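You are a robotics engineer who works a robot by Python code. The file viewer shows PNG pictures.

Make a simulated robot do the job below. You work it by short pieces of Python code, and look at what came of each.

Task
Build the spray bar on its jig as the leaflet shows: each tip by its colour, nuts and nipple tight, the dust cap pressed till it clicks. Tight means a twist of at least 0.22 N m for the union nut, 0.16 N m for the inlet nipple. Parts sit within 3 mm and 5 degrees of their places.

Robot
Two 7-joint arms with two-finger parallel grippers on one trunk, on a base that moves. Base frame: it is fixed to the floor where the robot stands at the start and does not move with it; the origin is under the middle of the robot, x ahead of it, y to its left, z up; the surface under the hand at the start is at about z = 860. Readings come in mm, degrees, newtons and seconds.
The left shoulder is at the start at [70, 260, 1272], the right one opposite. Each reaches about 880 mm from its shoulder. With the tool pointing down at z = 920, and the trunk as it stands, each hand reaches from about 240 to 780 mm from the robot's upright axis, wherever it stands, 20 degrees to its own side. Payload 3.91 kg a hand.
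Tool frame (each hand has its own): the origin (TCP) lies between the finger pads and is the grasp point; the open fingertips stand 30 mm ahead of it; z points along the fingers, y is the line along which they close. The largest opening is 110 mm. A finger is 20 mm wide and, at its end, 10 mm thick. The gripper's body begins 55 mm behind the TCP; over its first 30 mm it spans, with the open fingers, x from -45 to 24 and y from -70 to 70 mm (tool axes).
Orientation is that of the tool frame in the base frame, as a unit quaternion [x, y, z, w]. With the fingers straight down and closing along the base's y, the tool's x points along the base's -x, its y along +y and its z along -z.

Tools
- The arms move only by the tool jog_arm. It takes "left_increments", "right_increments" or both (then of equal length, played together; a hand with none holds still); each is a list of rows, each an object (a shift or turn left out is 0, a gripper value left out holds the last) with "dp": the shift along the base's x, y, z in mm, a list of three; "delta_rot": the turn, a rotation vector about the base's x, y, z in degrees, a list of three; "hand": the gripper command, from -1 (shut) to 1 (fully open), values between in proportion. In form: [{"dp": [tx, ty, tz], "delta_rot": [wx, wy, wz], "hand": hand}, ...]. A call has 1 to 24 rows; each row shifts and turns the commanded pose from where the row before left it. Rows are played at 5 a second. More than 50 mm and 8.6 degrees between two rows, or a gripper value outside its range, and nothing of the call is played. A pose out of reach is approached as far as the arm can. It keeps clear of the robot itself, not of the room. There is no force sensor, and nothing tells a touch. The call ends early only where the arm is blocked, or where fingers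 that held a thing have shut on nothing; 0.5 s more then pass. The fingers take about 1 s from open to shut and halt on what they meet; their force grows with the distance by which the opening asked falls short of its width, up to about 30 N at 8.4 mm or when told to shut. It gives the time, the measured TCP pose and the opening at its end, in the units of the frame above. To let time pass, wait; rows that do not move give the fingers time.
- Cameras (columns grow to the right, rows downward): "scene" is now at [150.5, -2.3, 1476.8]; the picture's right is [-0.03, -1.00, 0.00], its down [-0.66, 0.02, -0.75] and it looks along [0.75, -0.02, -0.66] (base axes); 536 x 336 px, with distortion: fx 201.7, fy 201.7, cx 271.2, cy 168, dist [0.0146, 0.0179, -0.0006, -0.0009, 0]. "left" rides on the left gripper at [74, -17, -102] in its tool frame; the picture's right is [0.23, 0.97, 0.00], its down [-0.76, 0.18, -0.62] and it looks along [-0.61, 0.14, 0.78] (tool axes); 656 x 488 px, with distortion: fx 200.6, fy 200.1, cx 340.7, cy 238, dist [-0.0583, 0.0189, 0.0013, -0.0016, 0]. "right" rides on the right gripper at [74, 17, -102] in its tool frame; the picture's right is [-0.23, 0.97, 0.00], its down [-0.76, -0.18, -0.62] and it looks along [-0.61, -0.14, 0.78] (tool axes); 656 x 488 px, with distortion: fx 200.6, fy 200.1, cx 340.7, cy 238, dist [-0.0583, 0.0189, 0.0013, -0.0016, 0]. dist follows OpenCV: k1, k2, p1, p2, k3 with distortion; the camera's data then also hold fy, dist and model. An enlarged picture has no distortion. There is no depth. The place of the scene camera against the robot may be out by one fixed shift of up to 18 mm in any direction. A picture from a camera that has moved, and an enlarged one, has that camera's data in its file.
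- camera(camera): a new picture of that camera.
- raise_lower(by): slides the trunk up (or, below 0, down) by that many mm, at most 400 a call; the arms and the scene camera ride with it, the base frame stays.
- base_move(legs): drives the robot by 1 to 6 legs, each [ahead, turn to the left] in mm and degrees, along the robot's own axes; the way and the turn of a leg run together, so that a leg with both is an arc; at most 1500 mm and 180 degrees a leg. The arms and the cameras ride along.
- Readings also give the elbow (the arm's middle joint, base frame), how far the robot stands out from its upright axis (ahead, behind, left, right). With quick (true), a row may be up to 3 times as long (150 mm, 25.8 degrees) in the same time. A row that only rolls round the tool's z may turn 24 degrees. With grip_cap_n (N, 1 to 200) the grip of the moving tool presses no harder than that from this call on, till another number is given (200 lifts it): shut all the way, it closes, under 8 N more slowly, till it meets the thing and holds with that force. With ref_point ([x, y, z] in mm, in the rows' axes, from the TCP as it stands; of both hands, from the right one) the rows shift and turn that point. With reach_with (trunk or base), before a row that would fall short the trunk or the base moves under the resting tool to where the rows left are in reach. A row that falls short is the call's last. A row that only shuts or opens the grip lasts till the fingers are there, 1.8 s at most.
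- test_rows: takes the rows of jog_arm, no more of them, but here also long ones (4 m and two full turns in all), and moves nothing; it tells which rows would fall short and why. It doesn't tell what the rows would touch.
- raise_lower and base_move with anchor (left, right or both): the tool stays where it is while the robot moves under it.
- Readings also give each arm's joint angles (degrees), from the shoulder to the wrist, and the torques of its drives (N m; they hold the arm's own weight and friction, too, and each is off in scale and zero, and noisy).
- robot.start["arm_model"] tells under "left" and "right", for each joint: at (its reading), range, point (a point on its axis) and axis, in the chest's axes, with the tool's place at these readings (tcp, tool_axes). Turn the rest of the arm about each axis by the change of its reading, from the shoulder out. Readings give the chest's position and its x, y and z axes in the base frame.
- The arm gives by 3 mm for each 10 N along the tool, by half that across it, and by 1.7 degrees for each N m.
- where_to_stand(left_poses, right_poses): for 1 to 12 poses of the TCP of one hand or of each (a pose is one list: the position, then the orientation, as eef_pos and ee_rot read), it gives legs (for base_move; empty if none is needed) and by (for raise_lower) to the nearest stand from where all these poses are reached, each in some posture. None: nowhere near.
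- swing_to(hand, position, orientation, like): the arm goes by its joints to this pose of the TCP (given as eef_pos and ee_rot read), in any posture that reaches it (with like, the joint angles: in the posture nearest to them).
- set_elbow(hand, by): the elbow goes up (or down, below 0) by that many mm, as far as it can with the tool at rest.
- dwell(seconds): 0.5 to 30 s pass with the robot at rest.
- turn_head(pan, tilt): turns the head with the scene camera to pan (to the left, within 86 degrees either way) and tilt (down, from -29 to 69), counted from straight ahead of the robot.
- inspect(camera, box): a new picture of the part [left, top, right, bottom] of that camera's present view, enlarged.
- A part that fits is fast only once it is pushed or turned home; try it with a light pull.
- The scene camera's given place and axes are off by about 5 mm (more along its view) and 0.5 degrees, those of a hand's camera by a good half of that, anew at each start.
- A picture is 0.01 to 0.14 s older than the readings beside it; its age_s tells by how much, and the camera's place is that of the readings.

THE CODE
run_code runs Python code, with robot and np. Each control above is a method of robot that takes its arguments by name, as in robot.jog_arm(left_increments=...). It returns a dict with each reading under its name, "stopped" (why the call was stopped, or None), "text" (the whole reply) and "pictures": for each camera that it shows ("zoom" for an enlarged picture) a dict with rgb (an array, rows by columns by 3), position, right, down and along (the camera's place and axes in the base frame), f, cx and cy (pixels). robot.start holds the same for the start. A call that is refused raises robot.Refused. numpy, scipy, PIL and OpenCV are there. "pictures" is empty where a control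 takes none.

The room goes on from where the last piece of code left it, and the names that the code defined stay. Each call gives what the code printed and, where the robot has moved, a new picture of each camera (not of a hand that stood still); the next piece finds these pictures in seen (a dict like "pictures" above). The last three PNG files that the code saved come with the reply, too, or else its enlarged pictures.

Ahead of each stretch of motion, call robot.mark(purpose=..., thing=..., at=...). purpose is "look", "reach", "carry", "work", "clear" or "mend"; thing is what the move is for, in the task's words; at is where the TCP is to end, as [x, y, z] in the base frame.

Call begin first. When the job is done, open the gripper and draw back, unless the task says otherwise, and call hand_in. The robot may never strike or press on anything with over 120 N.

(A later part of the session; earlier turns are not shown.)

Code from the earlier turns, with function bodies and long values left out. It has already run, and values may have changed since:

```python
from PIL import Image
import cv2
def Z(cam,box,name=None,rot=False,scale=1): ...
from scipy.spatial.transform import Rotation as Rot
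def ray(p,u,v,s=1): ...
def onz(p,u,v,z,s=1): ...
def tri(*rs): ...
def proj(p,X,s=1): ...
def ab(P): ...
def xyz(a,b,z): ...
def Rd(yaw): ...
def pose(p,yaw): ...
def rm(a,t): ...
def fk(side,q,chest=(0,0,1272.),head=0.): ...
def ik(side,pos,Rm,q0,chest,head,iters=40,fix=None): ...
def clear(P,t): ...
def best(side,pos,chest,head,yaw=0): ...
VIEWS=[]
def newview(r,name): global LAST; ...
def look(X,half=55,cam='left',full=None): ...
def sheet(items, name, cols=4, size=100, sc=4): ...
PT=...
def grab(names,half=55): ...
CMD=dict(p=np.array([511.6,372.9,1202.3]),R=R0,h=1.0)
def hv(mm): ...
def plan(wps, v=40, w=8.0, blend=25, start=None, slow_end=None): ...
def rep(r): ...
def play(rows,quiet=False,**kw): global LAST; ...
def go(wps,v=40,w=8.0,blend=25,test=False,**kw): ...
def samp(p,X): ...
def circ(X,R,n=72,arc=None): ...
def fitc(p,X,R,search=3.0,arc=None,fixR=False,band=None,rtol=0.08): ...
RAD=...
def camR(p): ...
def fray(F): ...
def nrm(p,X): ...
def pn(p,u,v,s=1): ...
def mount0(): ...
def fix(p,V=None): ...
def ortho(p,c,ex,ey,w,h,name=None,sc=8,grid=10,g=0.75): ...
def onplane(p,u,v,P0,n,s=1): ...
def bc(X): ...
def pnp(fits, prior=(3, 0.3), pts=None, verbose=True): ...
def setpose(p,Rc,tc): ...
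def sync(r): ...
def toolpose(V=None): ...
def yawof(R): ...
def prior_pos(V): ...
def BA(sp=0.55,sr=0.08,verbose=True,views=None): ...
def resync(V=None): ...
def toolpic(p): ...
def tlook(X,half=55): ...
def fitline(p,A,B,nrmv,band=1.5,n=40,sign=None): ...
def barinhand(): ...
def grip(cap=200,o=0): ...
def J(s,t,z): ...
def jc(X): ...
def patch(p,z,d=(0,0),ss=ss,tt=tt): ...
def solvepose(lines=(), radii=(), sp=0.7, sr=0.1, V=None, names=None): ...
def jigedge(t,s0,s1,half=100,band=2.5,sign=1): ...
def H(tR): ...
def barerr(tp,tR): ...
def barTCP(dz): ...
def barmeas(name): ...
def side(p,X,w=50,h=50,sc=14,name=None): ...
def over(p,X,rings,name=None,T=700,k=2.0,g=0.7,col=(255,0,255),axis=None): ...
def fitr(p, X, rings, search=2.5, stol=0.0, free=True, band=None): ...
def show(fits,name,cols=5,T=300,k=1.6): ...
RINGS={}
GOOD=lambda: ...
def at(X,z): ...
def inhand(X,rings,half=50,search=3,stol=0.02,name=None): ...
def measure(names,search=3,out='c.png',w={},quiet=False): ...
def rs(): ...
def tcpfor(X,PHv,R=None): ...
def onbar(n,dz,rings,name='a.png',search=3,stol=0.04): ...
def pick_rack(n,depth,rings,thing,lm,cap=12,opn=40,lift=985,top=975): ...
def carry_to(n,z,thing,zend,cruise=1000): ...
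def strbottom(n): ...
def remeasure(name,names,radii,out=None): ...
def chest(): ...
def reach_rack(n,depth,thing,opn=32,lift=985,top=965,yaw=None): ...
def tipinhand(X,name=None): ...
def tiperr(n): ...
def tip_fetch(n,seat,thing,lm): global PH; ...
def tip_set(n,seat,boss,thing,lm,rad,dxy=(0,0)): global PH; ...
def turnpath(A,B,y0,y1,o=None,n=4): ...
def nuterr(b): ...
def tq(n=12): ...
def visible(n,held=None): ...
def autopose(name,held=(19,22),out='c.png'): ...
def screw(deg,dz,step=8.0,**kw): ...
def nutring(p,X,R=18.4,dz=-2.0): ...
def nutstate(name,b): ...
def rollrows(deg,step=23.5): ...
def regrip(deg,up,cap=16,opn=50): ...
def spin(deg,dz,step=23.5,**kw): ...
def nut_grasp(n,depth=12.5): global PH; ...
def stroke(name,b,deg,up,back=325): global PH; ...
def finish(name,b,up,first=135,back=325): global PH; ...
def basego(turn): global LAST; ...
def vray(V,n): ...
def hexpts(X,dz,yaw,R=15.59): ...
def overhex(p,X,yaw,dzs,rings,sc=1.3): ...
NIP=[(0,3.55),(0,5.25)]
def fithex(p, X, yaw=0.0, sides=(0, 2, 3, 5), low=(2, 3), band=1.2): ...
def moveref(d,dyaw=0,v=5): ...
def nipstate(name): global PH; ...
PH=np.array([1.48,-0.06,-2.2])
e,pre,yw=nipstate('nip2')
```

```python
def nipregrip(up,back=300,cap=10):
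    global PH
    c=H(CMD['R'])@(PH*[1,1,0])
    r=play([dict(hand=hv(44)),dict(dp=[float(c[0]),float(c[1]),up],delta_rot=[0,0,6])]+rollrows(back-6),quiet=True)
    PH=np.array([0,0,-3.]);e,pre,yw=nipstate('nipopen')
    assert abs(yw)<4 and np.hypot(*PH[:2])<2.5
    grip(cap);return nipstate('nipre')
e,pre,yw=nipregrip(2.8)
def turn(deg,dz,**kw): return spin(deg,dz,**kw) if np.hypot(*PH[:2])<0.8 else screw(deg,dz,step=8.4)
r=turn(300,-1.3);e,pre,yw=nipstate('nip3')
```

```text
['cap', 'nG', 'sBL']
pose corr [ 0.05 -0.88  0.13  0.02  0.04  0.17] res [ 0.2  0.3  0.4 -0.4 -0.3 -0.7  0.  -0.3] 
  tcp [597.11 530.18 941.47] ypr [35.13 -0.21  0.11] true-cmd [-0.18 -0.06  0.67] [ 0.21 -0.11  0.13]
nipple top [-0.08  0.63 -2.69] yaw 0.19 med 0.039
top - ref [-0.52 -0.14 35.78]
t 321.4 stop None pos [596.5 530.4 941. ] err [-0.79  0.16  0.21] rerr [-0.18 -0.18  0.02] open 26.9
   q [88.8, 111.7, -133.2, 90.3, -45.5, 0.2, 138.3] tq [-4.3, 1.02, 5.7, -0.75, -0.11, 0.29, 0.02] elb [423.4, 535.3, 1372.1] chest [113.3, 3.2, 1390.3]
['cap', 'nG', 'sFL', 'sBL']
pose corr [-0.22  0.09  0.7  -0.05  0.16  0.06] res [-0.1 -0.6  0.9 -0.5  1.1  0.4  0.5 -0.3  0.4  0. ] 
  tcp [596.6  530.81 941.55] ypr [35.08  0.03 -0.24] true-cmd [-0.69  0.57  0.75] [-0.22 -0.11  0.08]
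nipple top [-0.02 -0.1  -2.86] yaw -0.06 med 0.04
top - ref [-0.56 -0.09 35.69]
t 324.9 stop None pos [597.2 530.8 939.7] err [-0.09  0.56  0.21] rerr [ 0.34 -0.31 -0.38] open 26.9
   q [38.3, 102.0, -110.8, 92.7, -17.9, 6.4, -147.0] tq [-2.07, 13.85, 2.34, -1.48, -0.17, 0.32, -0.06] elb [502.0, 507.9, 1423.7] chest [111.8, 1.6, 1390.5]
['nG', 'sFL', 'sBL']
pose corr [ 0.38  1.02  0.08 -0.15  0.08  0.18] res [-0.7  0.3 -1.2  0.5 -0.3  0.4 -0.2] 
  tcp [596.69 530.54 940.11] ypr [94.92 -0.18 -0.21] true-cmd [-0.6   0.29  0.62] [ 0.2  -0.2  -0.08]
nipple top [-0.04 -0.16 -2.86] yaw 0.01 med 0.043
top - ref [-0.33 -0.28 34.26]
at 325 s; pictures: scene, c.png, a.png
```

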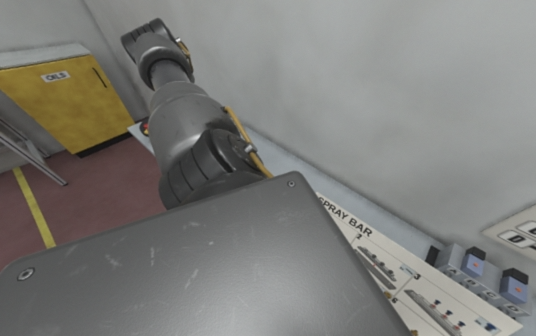

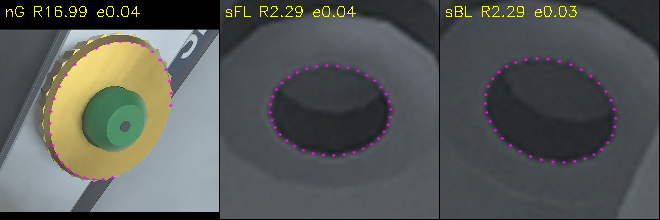

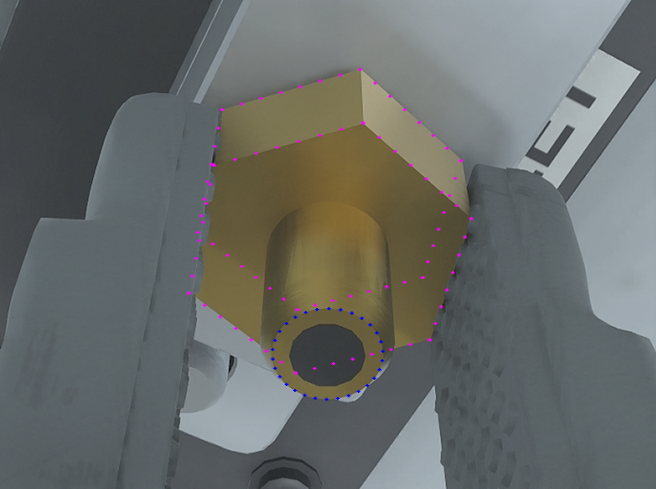

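```python
e,pre,yw=nipregrip(0.0)
for deg in (120,120,20,20,20):
    r=turn(deg,-deg/200) if deg>30 else play([dict(delta_rot=[0,0,-deg/2])]*2)
    e,pre,yw=nipstate('nip4')
    if r['left_joint torques'][6]<-0.24 or abs(yw)>1.5: break
```

```text
['cap', 'nG', 'sBL']
pose corr [ 0.12  0.16 -0.89 -0.16  0.11  0.08] res [-0.3 -0.3  1.1 -0.2  0.9  0.5  0.8 -0.5] 
  tcp [597.2  530.24 941.75] ypr [35.05  0.11 -0.23] true-cmd [-0.26  0.02  2.26] [-0.25 -0.04  0.05]
nipple top [-0.09  0.69 -4.46] yaw -0.25 med 0.039
top - ref [-0.47 -0.07 34.29]
t 330.6 stop None pos [597.6 529.7 943. ] err [ 0.15 -0.52  3.51] rerr [ 0.    0.   -0.09] open 26.7
   q [89.3, 111.6, -133.3, 89.9, -46.0, 0.3, 138.1] tq [-3.81, 1.06, 6.34, -0.96, 0.42, 0.16, 0.01] elb [429.9, 537.1, 1369.3] chest [112.6, -0.4, 1390.4]
['cap', 'nG', 'sFL', 'sBL']
pose corr [-0.08  0.31 -0.95 -0.19  0.07  0.06] res [-0.3 -0.2  1.4  0.1  0.7  0.4  0.1 -0.2  0.4 -0.3] 
  tcp [596.65 530.66 941.94] ypr [35.03  0.19 -0.22] true-cmd [-0.8   0.44  2.45] [-0.29  0.03  0.03]
nipple top [ 0.21 -0.06 -4.62] yaw -0.14 med 0.023
top - ref [-0.34 -0.1  34.32]
t 332.4 stop None pos [597.9 530.7 941.4] err [0.45 0.48 2.51] rerr [ 0.    0.   -0.22] open 26.7
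   q [63.8, 105.2, -124.9, 91.7, -29.6, 5.1, 26.8] tq [-1.76, 6.78, 4.43, -0.57, 0.29, 0.61, -0.04] elb [469.7, 522.9, 1406.7] chest [112.9, -0.2, 1390.2]
['pinB', 'sFL', 'sBL']
pose corr [-1.09 -0.   -0.27  0.    0.07  0.06] res [ 0.1  0.2 -0.2  0.3 -0.  -0.5] 
  tcp [596.92 530.95 941.34] ypr [-85.1   -0.04  -0.1 ] true-cmd [-0.53  0.73  2.45] [-0.04  0.1  -0.1 ]
nipple top [ 0.24 -0.06 -4.67] yaw -0.16 med 0.025
top - ref [-0.32 -0.1  33.66]
t 334.3 stop None pos [597.8 530.6 941. ] err [0.35 0.38 2.71] rerr [ 0.34 -0.07 -0.29] open 26.7
   q [44.2, 102.6, -114.1, 92.6, -20.7, 6.3, -88.4] tq [-1.38, 12.45, 2.25, -1.35, -0.27, 0.29, 0.13] elb [496.0, 510.3, 1417.9] chest [112.5, 1.3, 1388.6]
['cap', 'nG', 'nR', 'pinB', 'sFL', 'sBL']
pose corr [-0.11  0.55 -0.21 -0.16 -0.11  0.01] res [ 0.3 -0.9  1.2  0.1  0.  -2.2 -1.8  0.6 -0.5  1.1 -0.4 -0.3  0.7  0.6  0. ] 
  tcp [596.97 530.42 940.63] ypr [154.77   0.15  -0.25] true-cmd [-0.48  0.2   2.33] [ 0.16 -0.25 -0.23]
nipple top [ 0.17 -0.15 -4.57] yaw -0.02 med 0.041
top - ref [-0.3  -0.16 33.06]
t 335.1 stop None pos [597.7 530.5 941. ] err [0.25 0.28 2.71] rerr [ 0.32 -0.13 -0.43] open 26.7
   q [42.8, 102.5, -113.3, 92.7, -20.0, 6.2, -108.2] tq [-2.64, 12.71, 2.0, -1.35, -0.15, 0.44, -0.07] elb [495.4, 505.5, 1419.8] chest [112.8, 1.2, 1388.5]
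['nG', 'sBL']
pose corr [-0.32 -0.5  -0.22 -0.1   0.08  0.12] res [-0.3 -0.2 -0.9  0.6  0.1] 
  tcp [597.09 530.39 940.62] ypr [134.72  -0.13  -0.16] true-cmd [-0.36  0.17  2.33] [ 0.2  -0.02 -0.28]
nipple top [ 0.16 -0.14 -4.56] yaw -0.03 med 0.057
top - ref [-0.12 -0.18 33.06]
t 335.9 stop None pos [597.6 530.5 940.9] err [0.15 0.28 2.61] rerr [ 0.26 -0.44 -0.09] open 26.7
   q [39.2, 102.2, -111.2, 92.8, -18.4, 6.4, -127.2] tq [-2.35, 13.04, 1.81, -1.21, -0.17, 0.45, -0.07] elb [501.7, 504.3, 1422.6] chest [112.8, 1.1, 1388.5]
['nG', 'sBL']
pose corr [ 0.16 -0.02  0.1  -0.17  0.1   0.1 ] res [-0.5  0.  -1.4  0.8 -0.2] 
  tcp [596.88 530.39 940.56] ypr [114.97   0.02  -0.28] true-cmd [-0.57  0.18  2.26] [ 0.11 -0.26 -0.03]
nipple top [ 0.17 -0.15 -4.55] yaw 0.0 med 0.062
top - ref [-0.24 -0.19 33.01]
t 336.7 stop None pos [597.5 530.5 940.8] err [0.05 0.28 2.51] rerr [ 0.18 -0.48 -0.22] open 26.7
   q [35.6, 102.0, -109.0, 92.9, -16.8, 6.7, -146.4] tq [-2.27, 13.86, 1.46, -1.36, -0.17, 0.47, -0.02] elb [503.5, 502.1, 1422.8] chest [112.8, 1.1, 1388.5]
['nG', 'sFL']
pose corr [-0.49  0.79 -0.93 -0.17  0.07  0.2 ] res [-0.6  0.3 -0.6  0.9 -0.6] 
  tcp [596.77 530.43 940.45] ypr [95.12  0.02 -0.33] true-cmd [-0.68  0.22  2.16] [ 0.01 -0.33  0.12]
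nipple top [ 0.14 -0.16 -4.49] yaw -0.03 med 0.056
top - ref [-0.25 -0.21 32.97]
at 337 s; pictures: scene, c.png, a.png
```

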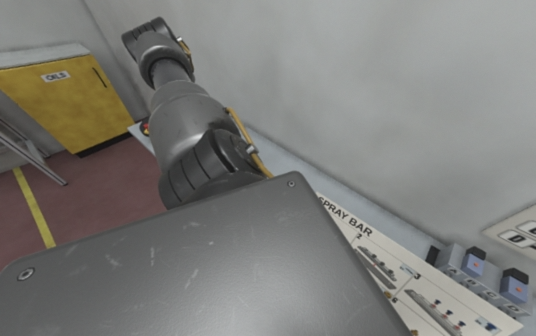

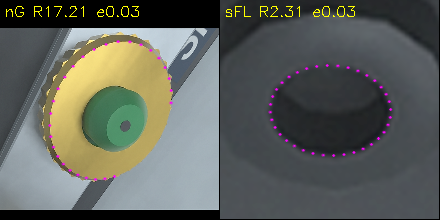

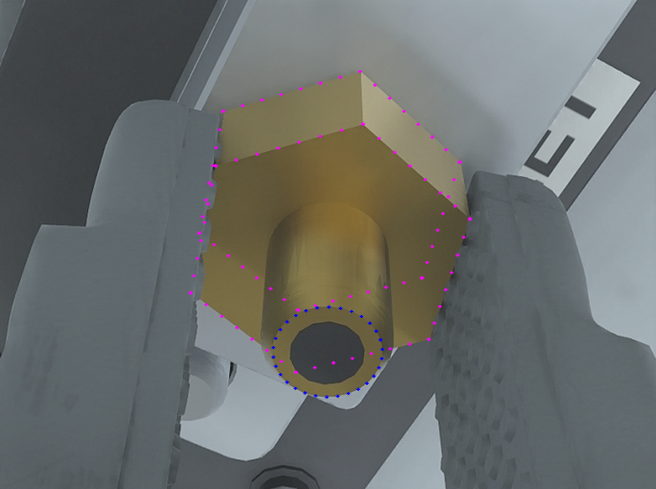

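```python
e,pre,yw=nipregrip(-0.8)
tot=926
for deg in (135,25,25,25,25,25,25,25):
    r=turn(deg,-deg/220) if deg>30 else play([dict(delta_rot=[0,0,-deg/2])]*2)
    tot+=deg;print('TOTAL',tot);e,pre,yw=nipstate('nip5')
    if r['left_joint torques'][6]<-0.22 or abs(yw)>1.0: break
```

```text
['cap', 'nG', 'sBL']
pose corr [-0.19  1.61  0.55 -0.29  0.05 -0.01] res [-0.3 -0.2  0.6  0.3  0.9 -0.1  0.3 -0.6] 
  tcp [596.73 530.69 939.14] ypr [35.11 -0.14 -0.19] true-cmd [-0.88  0.32  1.65] [-0.07 -0.22  0.11]
nipple top [-0.06 -0.12 -2.97] yaw -0.18 med 0.049
top - ref [-0.45 -0.25 33.17]
t 342.2 stop None pos [597.7 530.2 940.7] err [ 0.1  -0.17  3.21] rerr [ 0.18 -0.18 -0.09] open 26.8
   q [88.9, 111.3, -133.8, 89.9, -45.0, 0.3, 138.5] tq [-5.24, 1.79, 5.39, -1.21, -0.21, 0.22, -0.02] elb [427.0, 540.2, 1372.4] chest [112.6, 1.2, 1389.1]
['cap', 'nG', 'sFL', 'sBL']
pose corr [ 0.2   1.19 -0.46 -0.27  0.08  0.05] res [-0.2 -0.3  1.3  0.1  1.1 -0.   0.1 -0.3  0.3 -0.4] 
  tcp [597.27 531.05 939.97] ypr [35.08 -0.09 -0.2 ] true-cmd [-0.34  0.68  2.48] [-0.11 -0.19  0.08]
nipple top [-0.65 -0.05 -3.95] yaw -0.06 med 0.038
top - ref [-0.43 -0.17 33.02]
t 344.3 stop None pos [596.6 529.4 938.8] err [-1.   -0.97  1.92] rerr [-0.31  0.19  0.18] open 26.7
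   q [61.9, 104.5, -124.5, 91.3, -28.2, 6.0, 12.7] tq [-2.96, 8.75, 3.35, -2.02, 0.05, 0.02, -0.24] elb [472.4, 518.1, 1406.6] chest [112.7, 1.1, 1388.8]
TOTAL 1061
['pinB', 'sFL', 'sBL']
pose corr [ 0.01  0.78  0.35  0.04 -0.    0.02] res [ 0.1  0.2 -0.2 -0.   0.1 -0.2] 
  tcp [596.88 530.16 939.03] ypr [-99.81  -0.32  -0.22] true-cmd [-0.73 -0.21  2.15] [-0.28  0.27  0.19]
nipple top [-0.73 -0.16 -3.5 ] yaw 0.14 med 0.053
top - ref [-0.37  0.09 32.52]
at 344 s; pictures: scene, left, c.png, a.png
```

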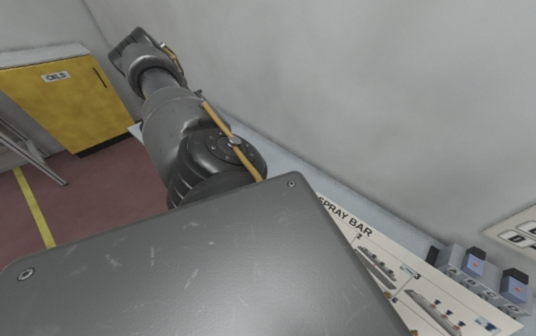

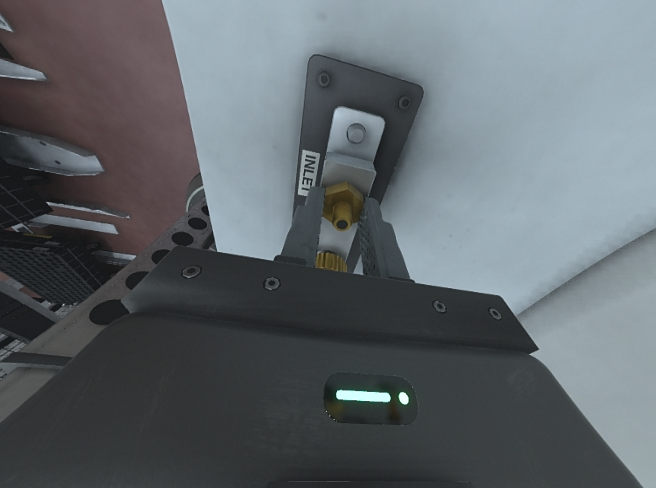

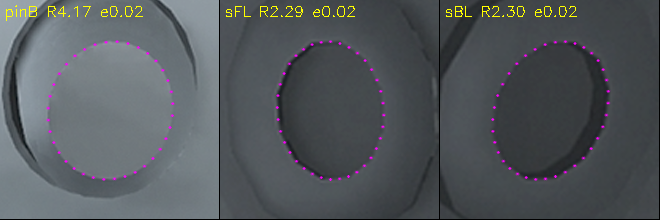

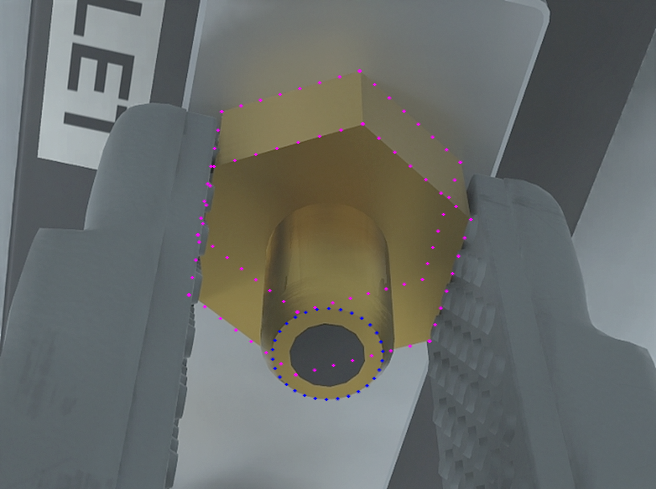

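```python
for k in range(8):
    r=play([dict(delta_rot=[0,0,-5])]*2)
    tot+=10;print('TOTAL',tot);e,pre,yw=nipstate('nip6')
    if r['left_joint torques'][6]<-0.36 or abs(yw)>2.0: break
```

```text
t 345.8 stop None pos [596.6 529.5 938.7] err [-1.   -0.87  1.82] rerr [-0.36  0.31  0.37] open 26.7
   q [59.7, 104.0, -123.5, 91.1, -27.1, 6.4, 3.5] tq [-2.45, 9.15, 3.03, -2.32, 0.11, 0.06, -0.24] elb [479.9, 520.6, 1408.2] chest [112.7, 0.4, 1389.6]
TOTAL 1071
['pinB', 'sFL', 'sBL']
pose corr [ 0.82  0.26  0.04  0.02 -0.03  0.01] res [ 0.3  0.1 -0.1 -0.1 -0.1  0. ] 
  tcp [596.86 530.29 938.99] ypr [-109.63   -0.37   -0.18] true-cmd [-0.74 -0.08  2.11] [-0.29  0.29  0.37]
nipple top [-0.58 -0.15 -3.64] yaw 1.05 med 0.059
top - ref [-0.3   0.06 32.35]
t 346.5 stop None pos [596.9 529.5 938.5] err [-0.7  -0.87  1.62] rerr [-0.06  0.1   0.51] open 27.2
   q [57.6, 103.6, -122.3, 91.3, -26.1, 6.2, -5.6] tq [-1.76, 9.68, 3.77, -2.37, 0.5, -0.46, -0.43] elb [483.4, 516.3, 1409.1] chest [112.6, 0.3, 1389.5]
TOTAL 1081
['pinB', 'sFL', 'sBL']
pose corr [-0.09 -0.33  0.48 -0.01  0.02  0.09] res [ 0.4  0.3 -0.2  0.4 -0.2 -0.6] 
  tcp [597.04 530.34 938.79] ypr [-119.34   -0.16   -0.06] true-cmd [-0.56 -0.03  1.91] [-0.11  0.13  0.66]
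nipple top [-0.44 -0.1  -3.55] yaw 3.89 med 0.04
top - ref [-0.04 -0.03 32.24]
at 347 s; pictures: scene, left, c.png, a.png
```

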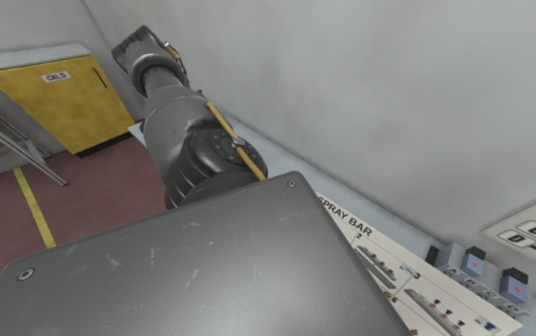

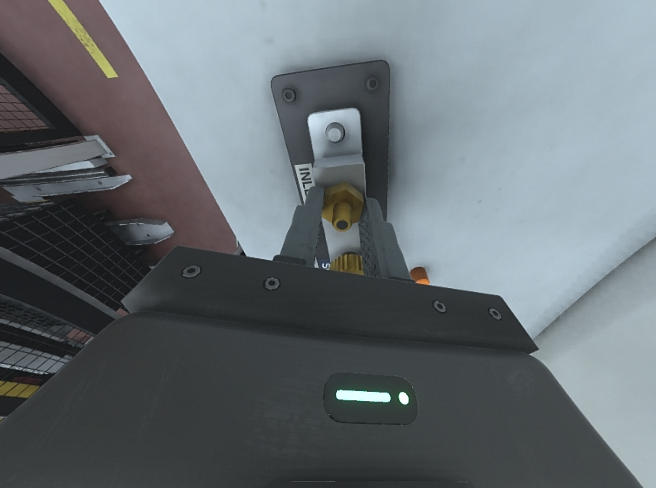

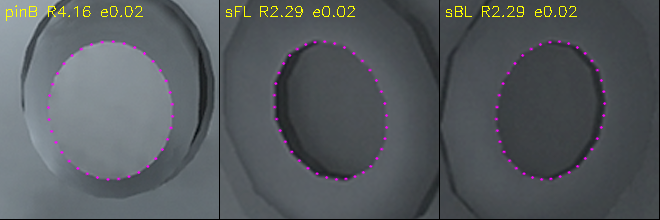

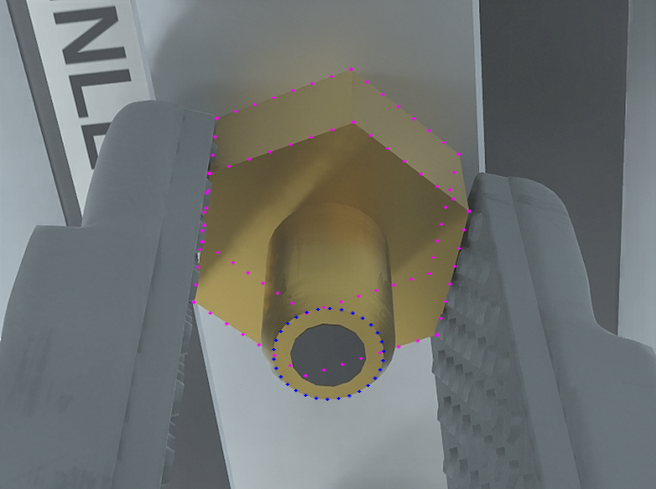

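```python
robot.mark(purpose='clear',thing='inlet nipple',at=list(at(PT['inlet'],1000)))
r=play([dict(hand=hv(42))]);e,pre,yw=nipstate('niprel')
PT['nipT']=PT['inlet']+e;RINGS['nipT']=NIP;RAD['nipT']=3.55;print(jc(PT['nipT']))
CMD['p']=CMD['p']+[-0.4,0.3,1.8]
g=at(PT['cap'],PT['cap'][2]+14);YC=-120
robot.mark(purpose='reach',thing='dust cap',at=list(g))
p0=CMD['p'].copy()
r=go([(at(p0,998),),(at(g,985),YC,40),(g+[0,0,14],),(g,)],v=34,blend=18)
newview(r,'capg');CAP=[(0,7.96),(-1.5,9.5)]
measure(['cap','pinS','sBR','sFR']);tp,tR=solvepose(radii=['cap'],names=['cap']);X=H(tR).T@(PT['cap']-tp);print(X)
```

```text
t 347.7 stop None pos [597.3 530.2 937.6] err [-0.3  -0.17  0.72] rerr [-0.11  0.2   0.  ] open 42.4
   q [57.5, 103.5, -122.4, 91.3, -25.9, 6.1, -6.0] tq [-2.63, 10.52, 3.18, -2.26, -0.03, -0.13, -0.07] elb [483.3, 515.9, 1409.1] chest [113.2, 0.9, 1389.5]
['pinB', 'sFL', 'sBL']
pose corr [ 0.41  0.21 -0.22  0.01 -0.02  0.04] res [ 0.2 -0.1  0.   0.2 -0.2 -0.2] 
  tcp [597.85 530.2  937.39] ypr [-119.93   -0.14   -0.1 ] true-cmd [ 0.24 -0.17  0.51] [-0.07  0.15  0.07]
nipple top [-0.21 -0.76 -2.13] yaw 4.58 med 0.041
top - ref [ 0.09 -0.04 32.26]
[ 99.82   0.19 935.26]
t 350.5 stop None pos [659.4 378.2 893.8] err [ 1.62 -0.99 -1.49] rerr [-0.11  0.2   0.  ] open 39.3
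   q [49.6, 87.5, -104.9, 96.4, -35.1, -6.8, 10.5] tq [5.8, 10.88, 4.22, -1.1, 0.03, -0.04, -0.08] elb [563.2, 468.3, 1353.5] chest [113.2, 0.9, 1389.5]
{'cap': array([0.47, 0.77]), 'pinS': array([-1.66, -1.13]), 'sBR': array([-2.29, -1.45]), 'sFR': array([2.59, 2.09])}
pose corr [-0.46 -0.19  0.44 -0.02  0.02 -0.01] res [-0.1  0.1 -0.2] 
  tcp [658.66 377.97 894.29] ypr [-119.9    -0.16   -0.16] true-cmd [ 0.89 -1.21 -1.  ] [-0.06  0.22  0.1 ]
[ -0.65  -1.34 -13.  ]
at 351 s; pictures: scene, left, a.png, c.png
```

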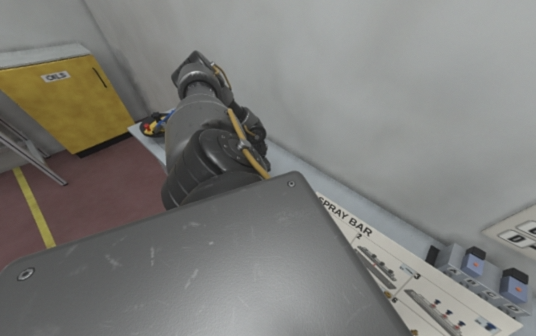

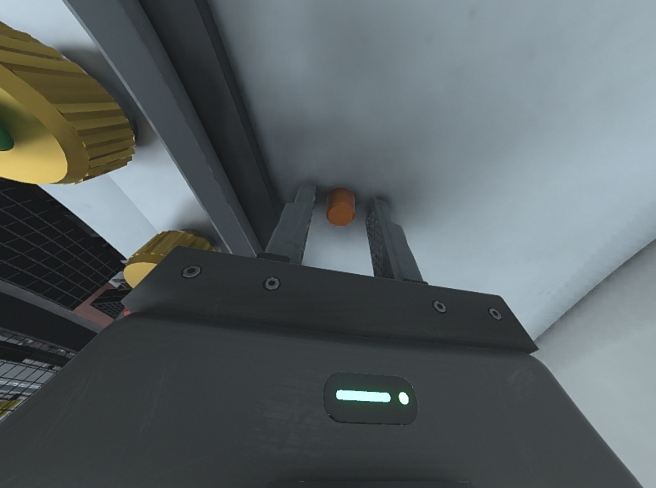

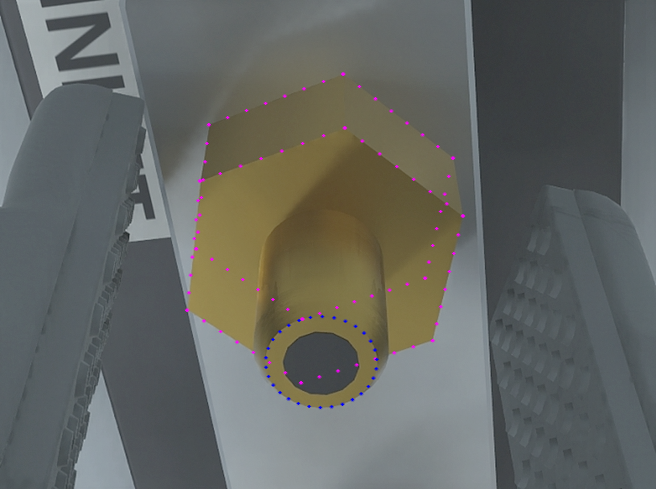

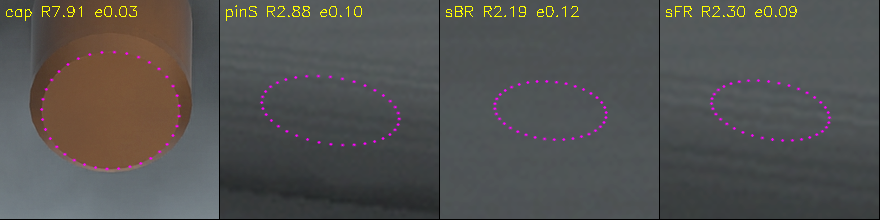

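```python
CAPB=[(-21.3,10.4,[(-70,70)])]
def capinhand(X,name='a.png'):
    p=tlook(X-[0,0,12],50);F=fitr(p,X,CAP,search=2.5,stol=0.02);G=fitr(p,F['Xs'],CAPB,search=1.5,free=False)
    print('cap top',F['X'],'by size',F['Xs'],round(F['rms'],3),'by bottom',G['X'],round(G['rms'],3))
    over(p,F['Xs'],[(0,7.96),(-1.5,9.5),(-21.3,10.4)],name,T=600,k=2.0);return F['Xs']
capinhand(X)
grip(20);PH=capinhand(X*[1,0,1])
tgt=at(PT['nipT'],976)-H(Rd(YC))@(PH*[1,1,0])
robot.mark(purpose='carry',thing='dust cap',at=list(at(tgt,953)))
p0=CMD['p'].copy()
r=go([(p0+[0,0,60],),(at(p0,995),),(at(tgt,1003),),(tgt,)],v=32,blend=18)
LM=['nG','pinB','sFL','sBL']
autopose('caph',held=(11,22));PH=capinhand(PH);e=nuterr('nipT')
```

```text
cap top [ -0.67  -1.31 -13.  ] by size [ -0.51  -1.27 -13.26] 0.029 by bottom [ -0.52  -1.22 -13.26] 0.048
t 351.9 stop None pos [659.2 378.2 894.2] err [ 1.42 -0.99 -1.09] rerr [-0.07  0.36  0.  ] open 19.3
   q [49.6, 87.5, -104.9, 96.4, -35.2, -6.7, 10.4] tq [6.35, 11.49, 4.55, -0.95, -0.06, -0.02, -0.06] elb [557.0, 467.1, 1354.3] chest [113.1, 0.8, 1389.5]
cap top [ -1.09  -0.11 -13.  ] by size [ -0.77  -0.04 -13.52] 0.038 by bottom [ -0.81   0.08 -13.52] 0.047
t 354.5 stop None pos [598.3 531.3 976.5] err [1.37 1.22 0.5 ] rerr [-0.07  0.36  0.  ] open 19.3
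   q [58.5, 109.2, -114.5, 95.2, -35.3, 5.8, -8.8] tq [-2.98, 10.05, 4.21, -2.19, 0.03, -0.03, 0.01] elb [454.7, 522.3, 1426.0] chest [112.5, 1.7, 1389.5]
['pinB', 'sFL', 'sBL']
pose corr [-0.41 -0.55 -0.44 -0.04  0.03  0.01] res [ 0.1 -0.1  0.2  0.1 -0.4  0. ] 
  tcp [598.23 530.7  976.1 ] ypr [-119.96   -0.26   -0.23] true-cmd [1.3  0.62 0.1 ] [-0.11  0.33  0.03]
cap top [ -0.77  -0.04 -13.52] by size [ -0.73  -0.03 -13.58] 0.042 by bottom [ -0.77   0.05 -13.58] 0.052
top - ref [ 1.21  0.56 27.26]
at 355 s; pictures: scene, left, c.png, a.png
```

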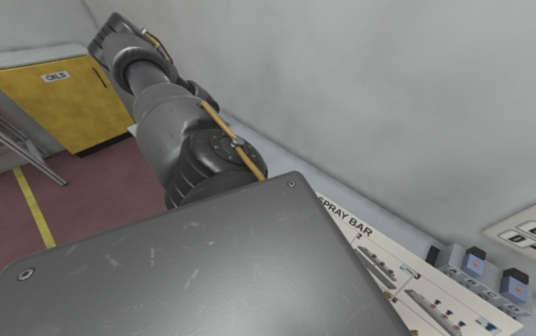

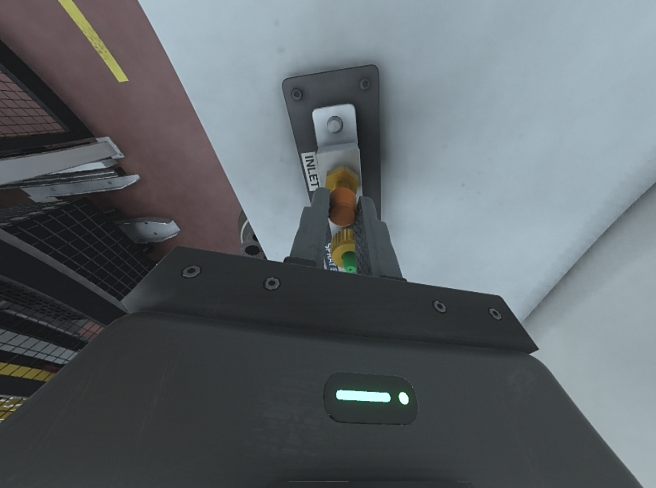

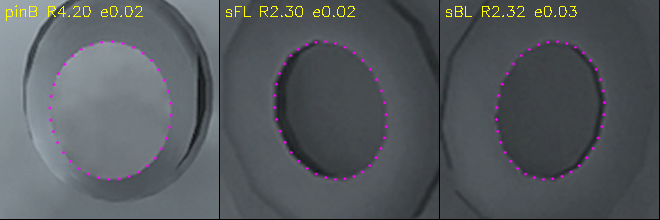

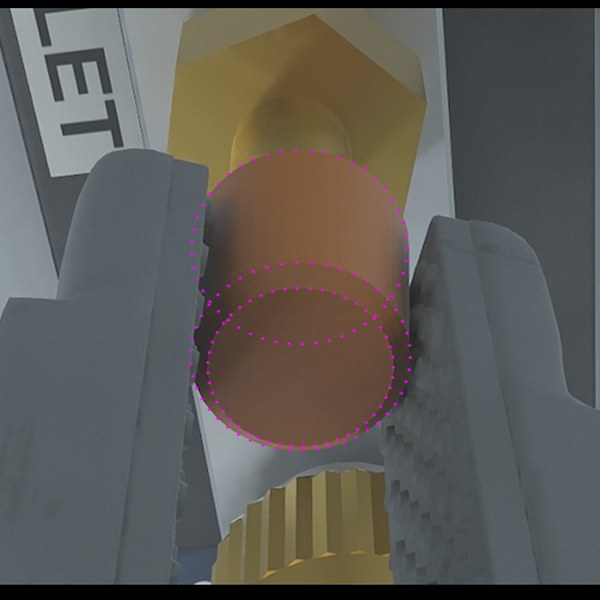

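```python
def capstate(name):
    global PH
    tp,tR=autopose(name,held=(11,22));PH=capinhand(PH);return nuterr('nipT'),tp[2]-CMD['p'][2]
r=go([(CMD['p']-[0.7*e[0],0.7*e[1],4.5],)],v=4);e,pre=capstate('caph2')
assert np.hypot(*e[:2])<1.1
r=go([(CMD['p']-[0,0,e[2]-8],)],v=5);e,pre=capstate('capon')
```

```text
t 355.5 stop None pos [596.7 529.1 970.6] err [ 0.61 -0.59 -0.9 ] rerr [-0.07  0.36  0.  ] open 19.3
   q [58.7, 108.7, -115.7, 95.1, -34.2, 5.5, -8.4] tq [-2.49, 9.68, 4.27, -1.84, 0.03, -0.11, -0.06] elb [453.4, 525.8, 1427.2] chest [112.5, 0.9, 1388.0]
['pinB', 'sFL', 'sBL']
pose corr [-0.28  0.31  0.13  0.02  0.02 -0.01] res [-0.  -0.  -0.1 -0.   0.1  0. ] 
  tcp [596.46 529.51 970.7 ] ypr [-119.91   -0.19   -0.31] true-cmd [ 0.37 -0.17 -0.8 ] [-0.02  0.36  0.09]
cap top [ -0.73  -0.03 -13.58] by size [ -0.72  -0.03 -13.59] 0.041 by bottom [ -0.77   0.06 -13.59] 0.05
top - ref [-0.58 -0.61 21.84]
t 356.8 stop None pos [596.7 529.7 958.3] err [0.61 0.01 0.64] rerr [-0.11  0.2   0.  ] open 19.3
   q [58.9, 106.9, -118.6, 93.9, -31.2, 5.4, -7.8] tq [-2.27, 9.23, 3.17, -1.82, -0.08, 0.14, 0.02] elb [463.6, 525.0, 1418.2] chest [112.8, 1.0, 1388.0]
['pinB', 'sFL', 'sBL']
pose corr [-0.83 -0.46 -0.55 -0.03  0.05  0.01] res [ 0.1 -0.   0.2  0.1 -0.4 -0. ] 
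  tcp [596.71 529.62 957.58] ypr [-119.95   -0.2    -0.16] true-cmd [ 0.62 -0.06 -0.09] [-0.1   0.24  0.05]
cap top [ -0.72  -0.03 -13.59] by size [ -0.73  -0.03 -13.58] 0.042 by bottom [ -0.76   0.04 -13.58] 0.039
top - ref [-0.29 -0.51  8.73]
at 357 s; pictures: scene, left, c.png, a.png
```

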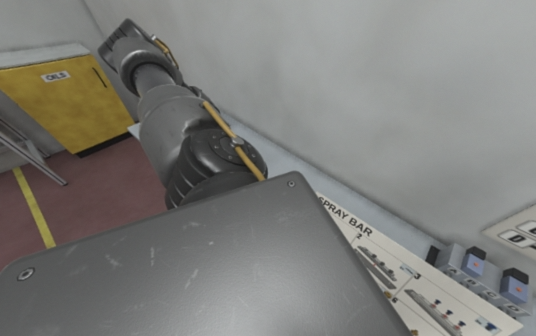

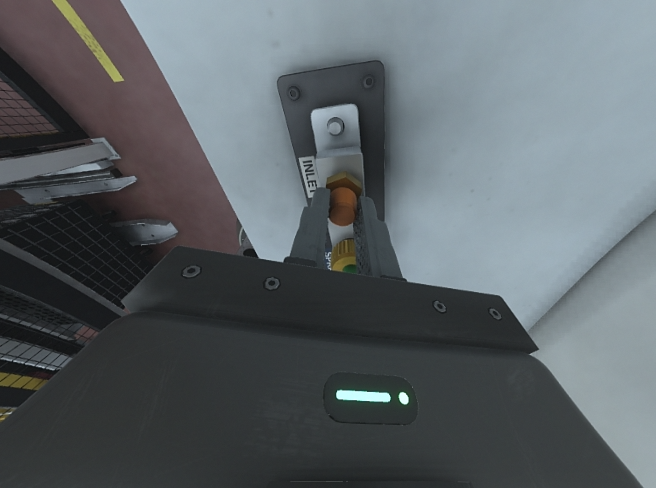

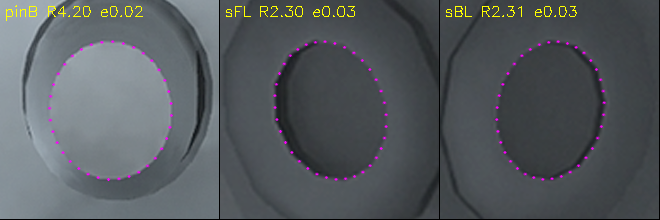

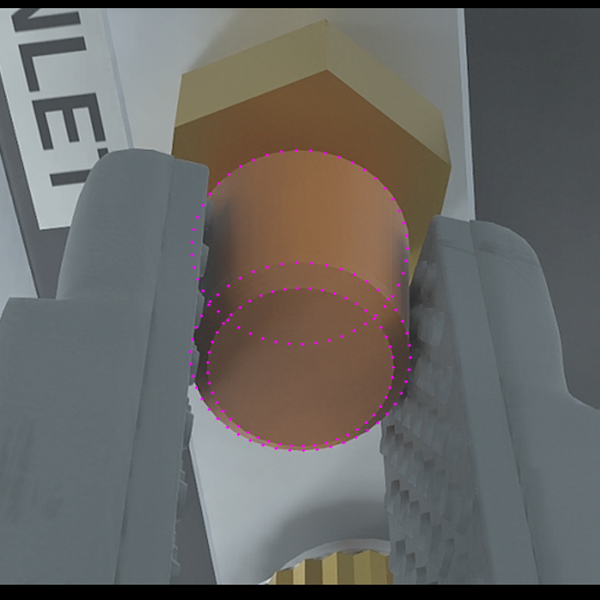

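```python
robot.mark(purpose='work',thing='dust cap',at=list(at(PT['nipT'],952)))
r=go([(CMD['p']-[0,0,8.5],)],v=3);e1,pre=capstate('cappress1')
r=go([(CMD['p']-[0,0,4],)],v=2);e2,pre=capstate('cappress2')
```

```text
t 358.0 stop None pos [596.9 529.7 952.4] err [0.81 0.01 3.24] rerr [0. 0. 0.] open 19.3
   q [59.0, 106.1, -120.0, 93.2, -29.8, 5.3, -7.4] tq [-4.21, 7.43, 0.93, -0.36, -0.33, 0.51, -0.02] elb [468.9, 522.1, 1419.2] chest [110.8, -0.9, 1388.4]
['pinB', 'sFL', 'sBL']
pose corr [-0.18  0.15  0.09  0.02  0.02  0.04] res [ 0.4  0.2 -0.1  0.  -0.3 -0.3] 
  tcp [596.46 529.51 952.99] ypr [-119.91    0.05   -0.07] true-cmd [ 0.37 -0.17  3.82] [0.08 0.04 0.09]
cap top [ -0.72  -0.03 -13.58] by size [ -0.72  -0.03 -13.58] 0.041 by bottom [ -0.76   0.09 -13.58] 0.044
top - ref [-0.5  -0.58  4.15]
t 359.0 stop None pos [597.2 529.3 952.4] err [ 1.11 -0.39  7.24] rerr [ 0.06 -0.1   0.1 ] open 19.3
   q [59.0, 105.7, -120.4, 92.7, -29.4, 5.6, -7.2] tq [-4.0, 6.17, 0.82, -0.87, -0.13, 0.43, -0.01] elb [470.2, 519.7, 1414.3] chest [111.6, -2.0, 1389.7]
['pinB', 'sFL', 'sBL']
pose corr [-0.29 -0.37 -0.29 -0.02  0.02  0.  ] res [ 0.1  0.   0.2 -0.  -0.2  0. ] 
  tcp [596.48 529.63 951.4 ] ypr [-119.83    0.09   -0.08] true-cmd [ 0.4  -0.06  6.24] [0.12 0.03 0.17]
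cap top [ -0.5    0.07 -13.58] by size [ -0.96  -0.04 -12.84] 0.037 by bottom [ -0.89   0.04 -12.84] 0.037
top - ref [-0.36 -0.25  3.3 ]
at 359 s; pictures: scene, left, c.png, a.png
```

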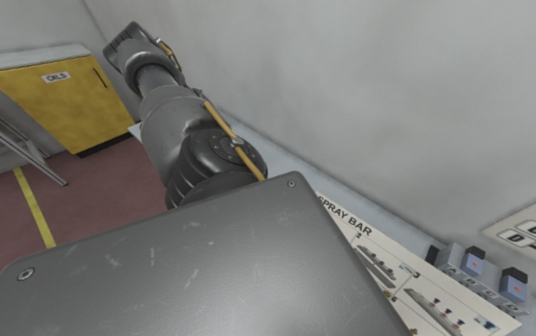

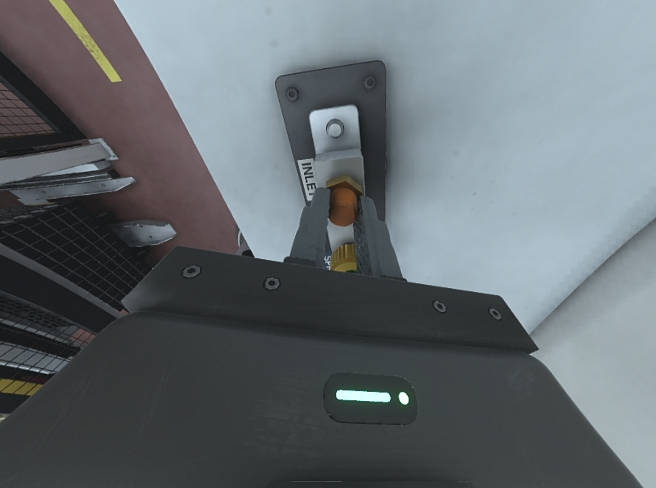

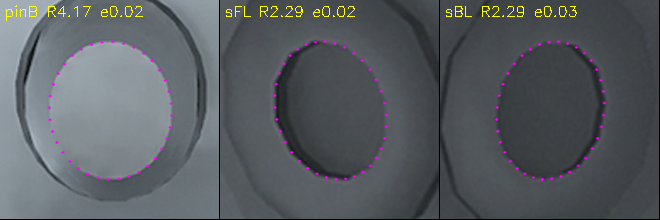

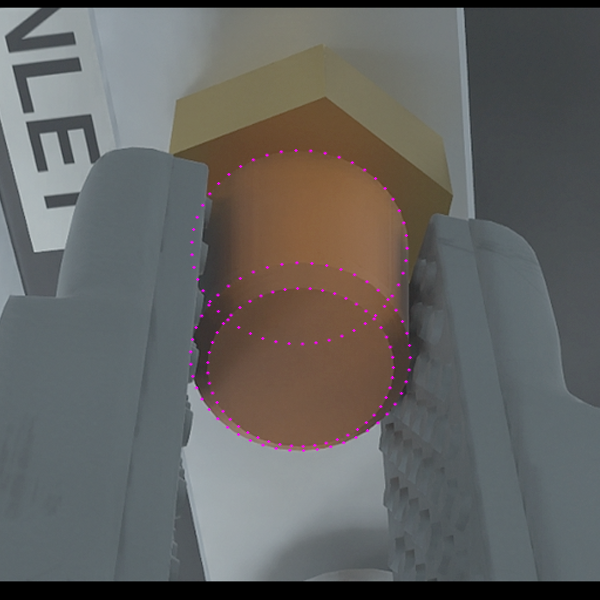

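```python
r=go([(CMD['p']+[0,0,6],)],v=3)
r=play([dict(hand=-1)],grip_cap_n=2)
r=go([(CMD['p']+[0,0,3],)],v=1.5);e3,pre=capstate('cappull')
p=tlook(PH-[0,0,16],50);tp,tR=toolpose();Xn=H(tR).T@(PT['nipT']-tp)
Image.fromarray(overhex(p,Xn,4.5,(-18,-31),[(3.3,7.96),(-18,10.4)],sc=1.3)).save('b.png')
```

```text
t 360.1 stop None pos [597.3 529.4 952.1] err [ 1.21 -0.29  0.94] rerr [-0.02  0.26  0.1 ] open 19.4
   q [58.8, 105.9, -120.0, 93.1, -29.7, 5.6, -7.3] tq [-3.35, 9.44, 3.3, -1.67, -0.07, 0.18, -0.05] elb [469.9, 514.6, 1417.4] chest [111.8, 0.4, 1387.9]
t 360.7 stop None pos [597.3 529.4 952. ] err [ 1.21 -0.29  0.84] rerr [-0.02  0.26  0.1 ] open 20.1
   q [58.8, 105.9, -120.1, 93.0, -29.6, 5.6, -7.3] tq [-2.88, 9.17, 2.7, -1.74, -0.07, 0.1, 0.03] elb [469.9, 514.6, 1417.4] chest [111.7, 0.3, 1388.0]
t 361.9 stop None pos [597.1 529.4 952.6] err [ 1.01 -0.29 -1.56] rerr [-0.02  0.26  0.1 ] open 20.2
   q [58.6, 106.3, -119.5, 93.5, -30.1, 5.4, -7.3] tq [-3.37, 10.76, 4.4, -2.09, -0.18, 0.0, -0.07] elb [465.8, 520.3, 1416.9] chest [113.4, -0.1, 1388.5]
['pinB', 'sFL', 'sBL']
pose corr [-0.55  0.25 -0.04  0.02  0.04  0.02] res [ 0.3  0.2 -0.   0.  -0.3 -0.2] 
  tcp [596.61 529.73 952.63] ypr [-119.91   -0.15   -0.23] true-cmd [ 0.53  0.04 -1.53] [-0.02  0.28  0.09]
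cap top [ -1.57  -0.23 -12.84] by size [ -0.81  -0.05 -14.08] 0.04 by bottom [ -0.83   0.04 -14.08] 0.049
top - ref [-0.38 -0.31  3.29]
at 362 s; pictures: scene, c.png, a.png, b.png
```

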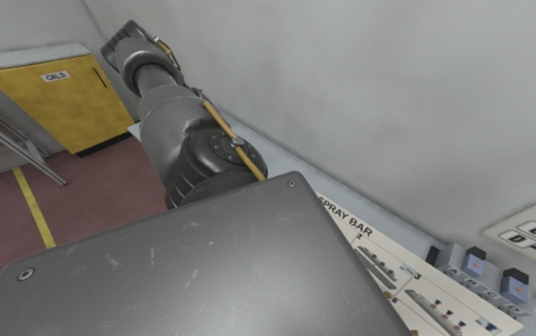

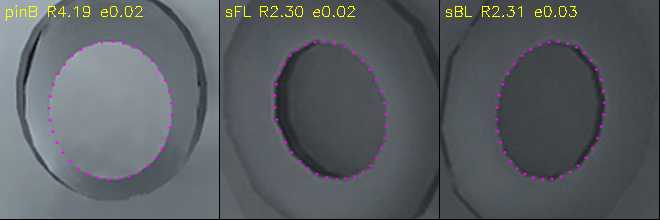

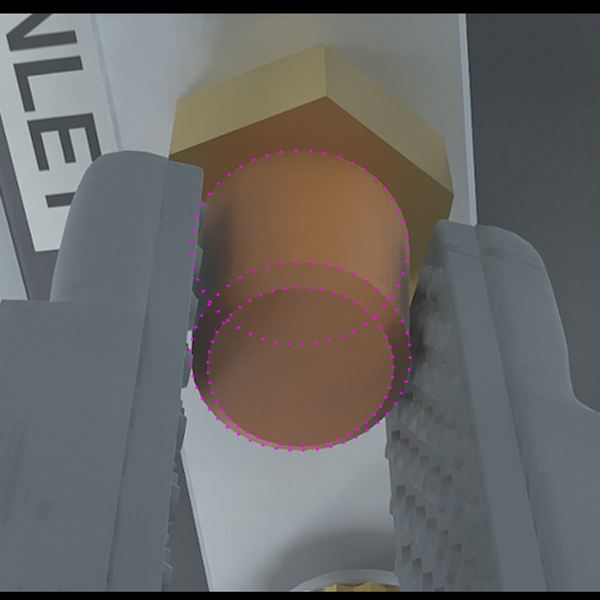

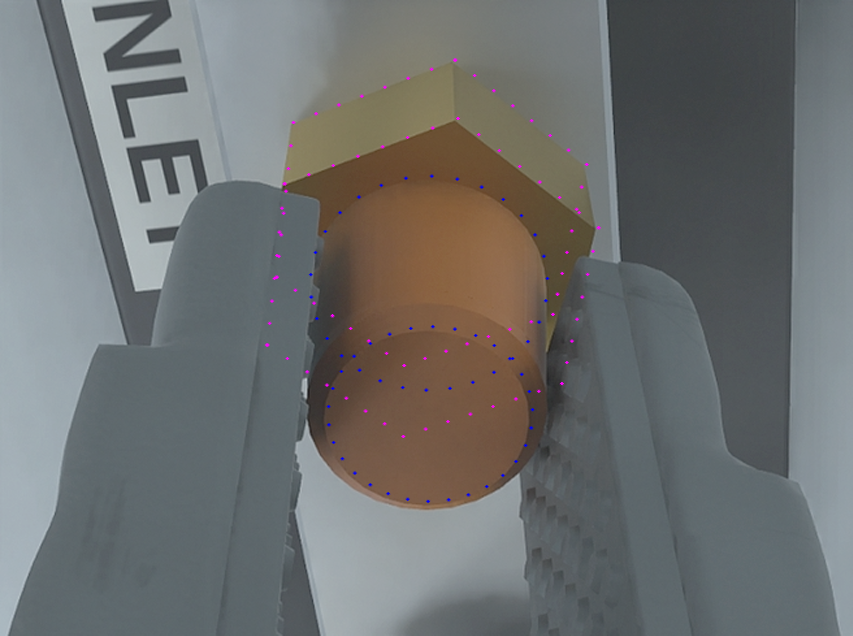

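```python
end=J(85,0,1150)
robot.mark(purpose='clear',thing='dust cap',at=list(end))
r=play([dict(hand=hv(44))],grip_cap_n=200,quiet=True)
p0=CMD['p'].copy()
r=go([(at(p0,1005),),(end,-100,110)],v=34,blend=15)
newview(r,'final')
PT['capF']=PT['nipT']+[0,0,3.3];RINGS['capF']=CAP;RAD['capF']=7.96
for n,b in (('tG','bG'),('tR','bR'),('tY','bY')): PT[n]=PT[b]+[0,0,28];RINGS[n]=[(0,4.5),(0,1.25)]
parts=['nG','nR','nY','tG','tR','tY','capF'];fx=['sFL','sBL','pinB','sFR','sBR']
measure(fx+parts,quiet=True);V=VIEWS[-1];solvepose(names=[n for n in fx if V['F'][n]['rms']<0.09])
for n in parts:
    f=V['F'][n];u,v=proj(f['p'],f['X'])[0];print(n,jc(onz(fix(V['z'][n]),u,v,PT[n][2])))
p=look(J(30,0,900),130,full=fix(V['full']));Image.fromarray(cv2.resize(p['rgb'],None,fx=2,fy=2,interpolation=cv2.INTER_CUBIC)).save('a.png')
Z('right',[150,0,560,280],'b.png',scale=2);
```

```text
t 364.7 stop None pos [ 595.4  517.3 1150.1] err [0.8  1.12 0.1 ] rerr [ 0.01  0.16 -0.14] open 110.0
   q [53.6, 125.8, -80.7, 108.2, -63.6, 12.9, 11.9] tq [-6.26, 10.7, 6.8, -2.16, -0.11, -0.15, -0.02] elb [380.9, 529.3, 1513.3] chest [113.2, 0.6, 1390.0]
pose corr [-0.74 -0.96 -0.3  -0.06  0.09  0.02] res [-0.1 -0.  -0.2 -0.2  0.1  0.4  0.1 -0.2] 
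  tcp [ 595.18  516.09 1150.13] ypr [-100.08   -0.12   -0.29] true-cmd [ 0.58 -0.09  0.13] [-0.07  0.31 -0.08]
nG [ 34.7   -0.22 934.1 ]
nR [-34.98  -0.18 934.1 ]
nY [-104.86   -0.19  934.09]
tG [ 34.44   0.3  950.19]
tR [-34.45  -0.71 950.19]
tY [-104.23   -0.09  950.19]
capF [ 99.5   -0.2  938.56]
at 365 s; pictures: scene, left, c.png, a.png, b.png
```

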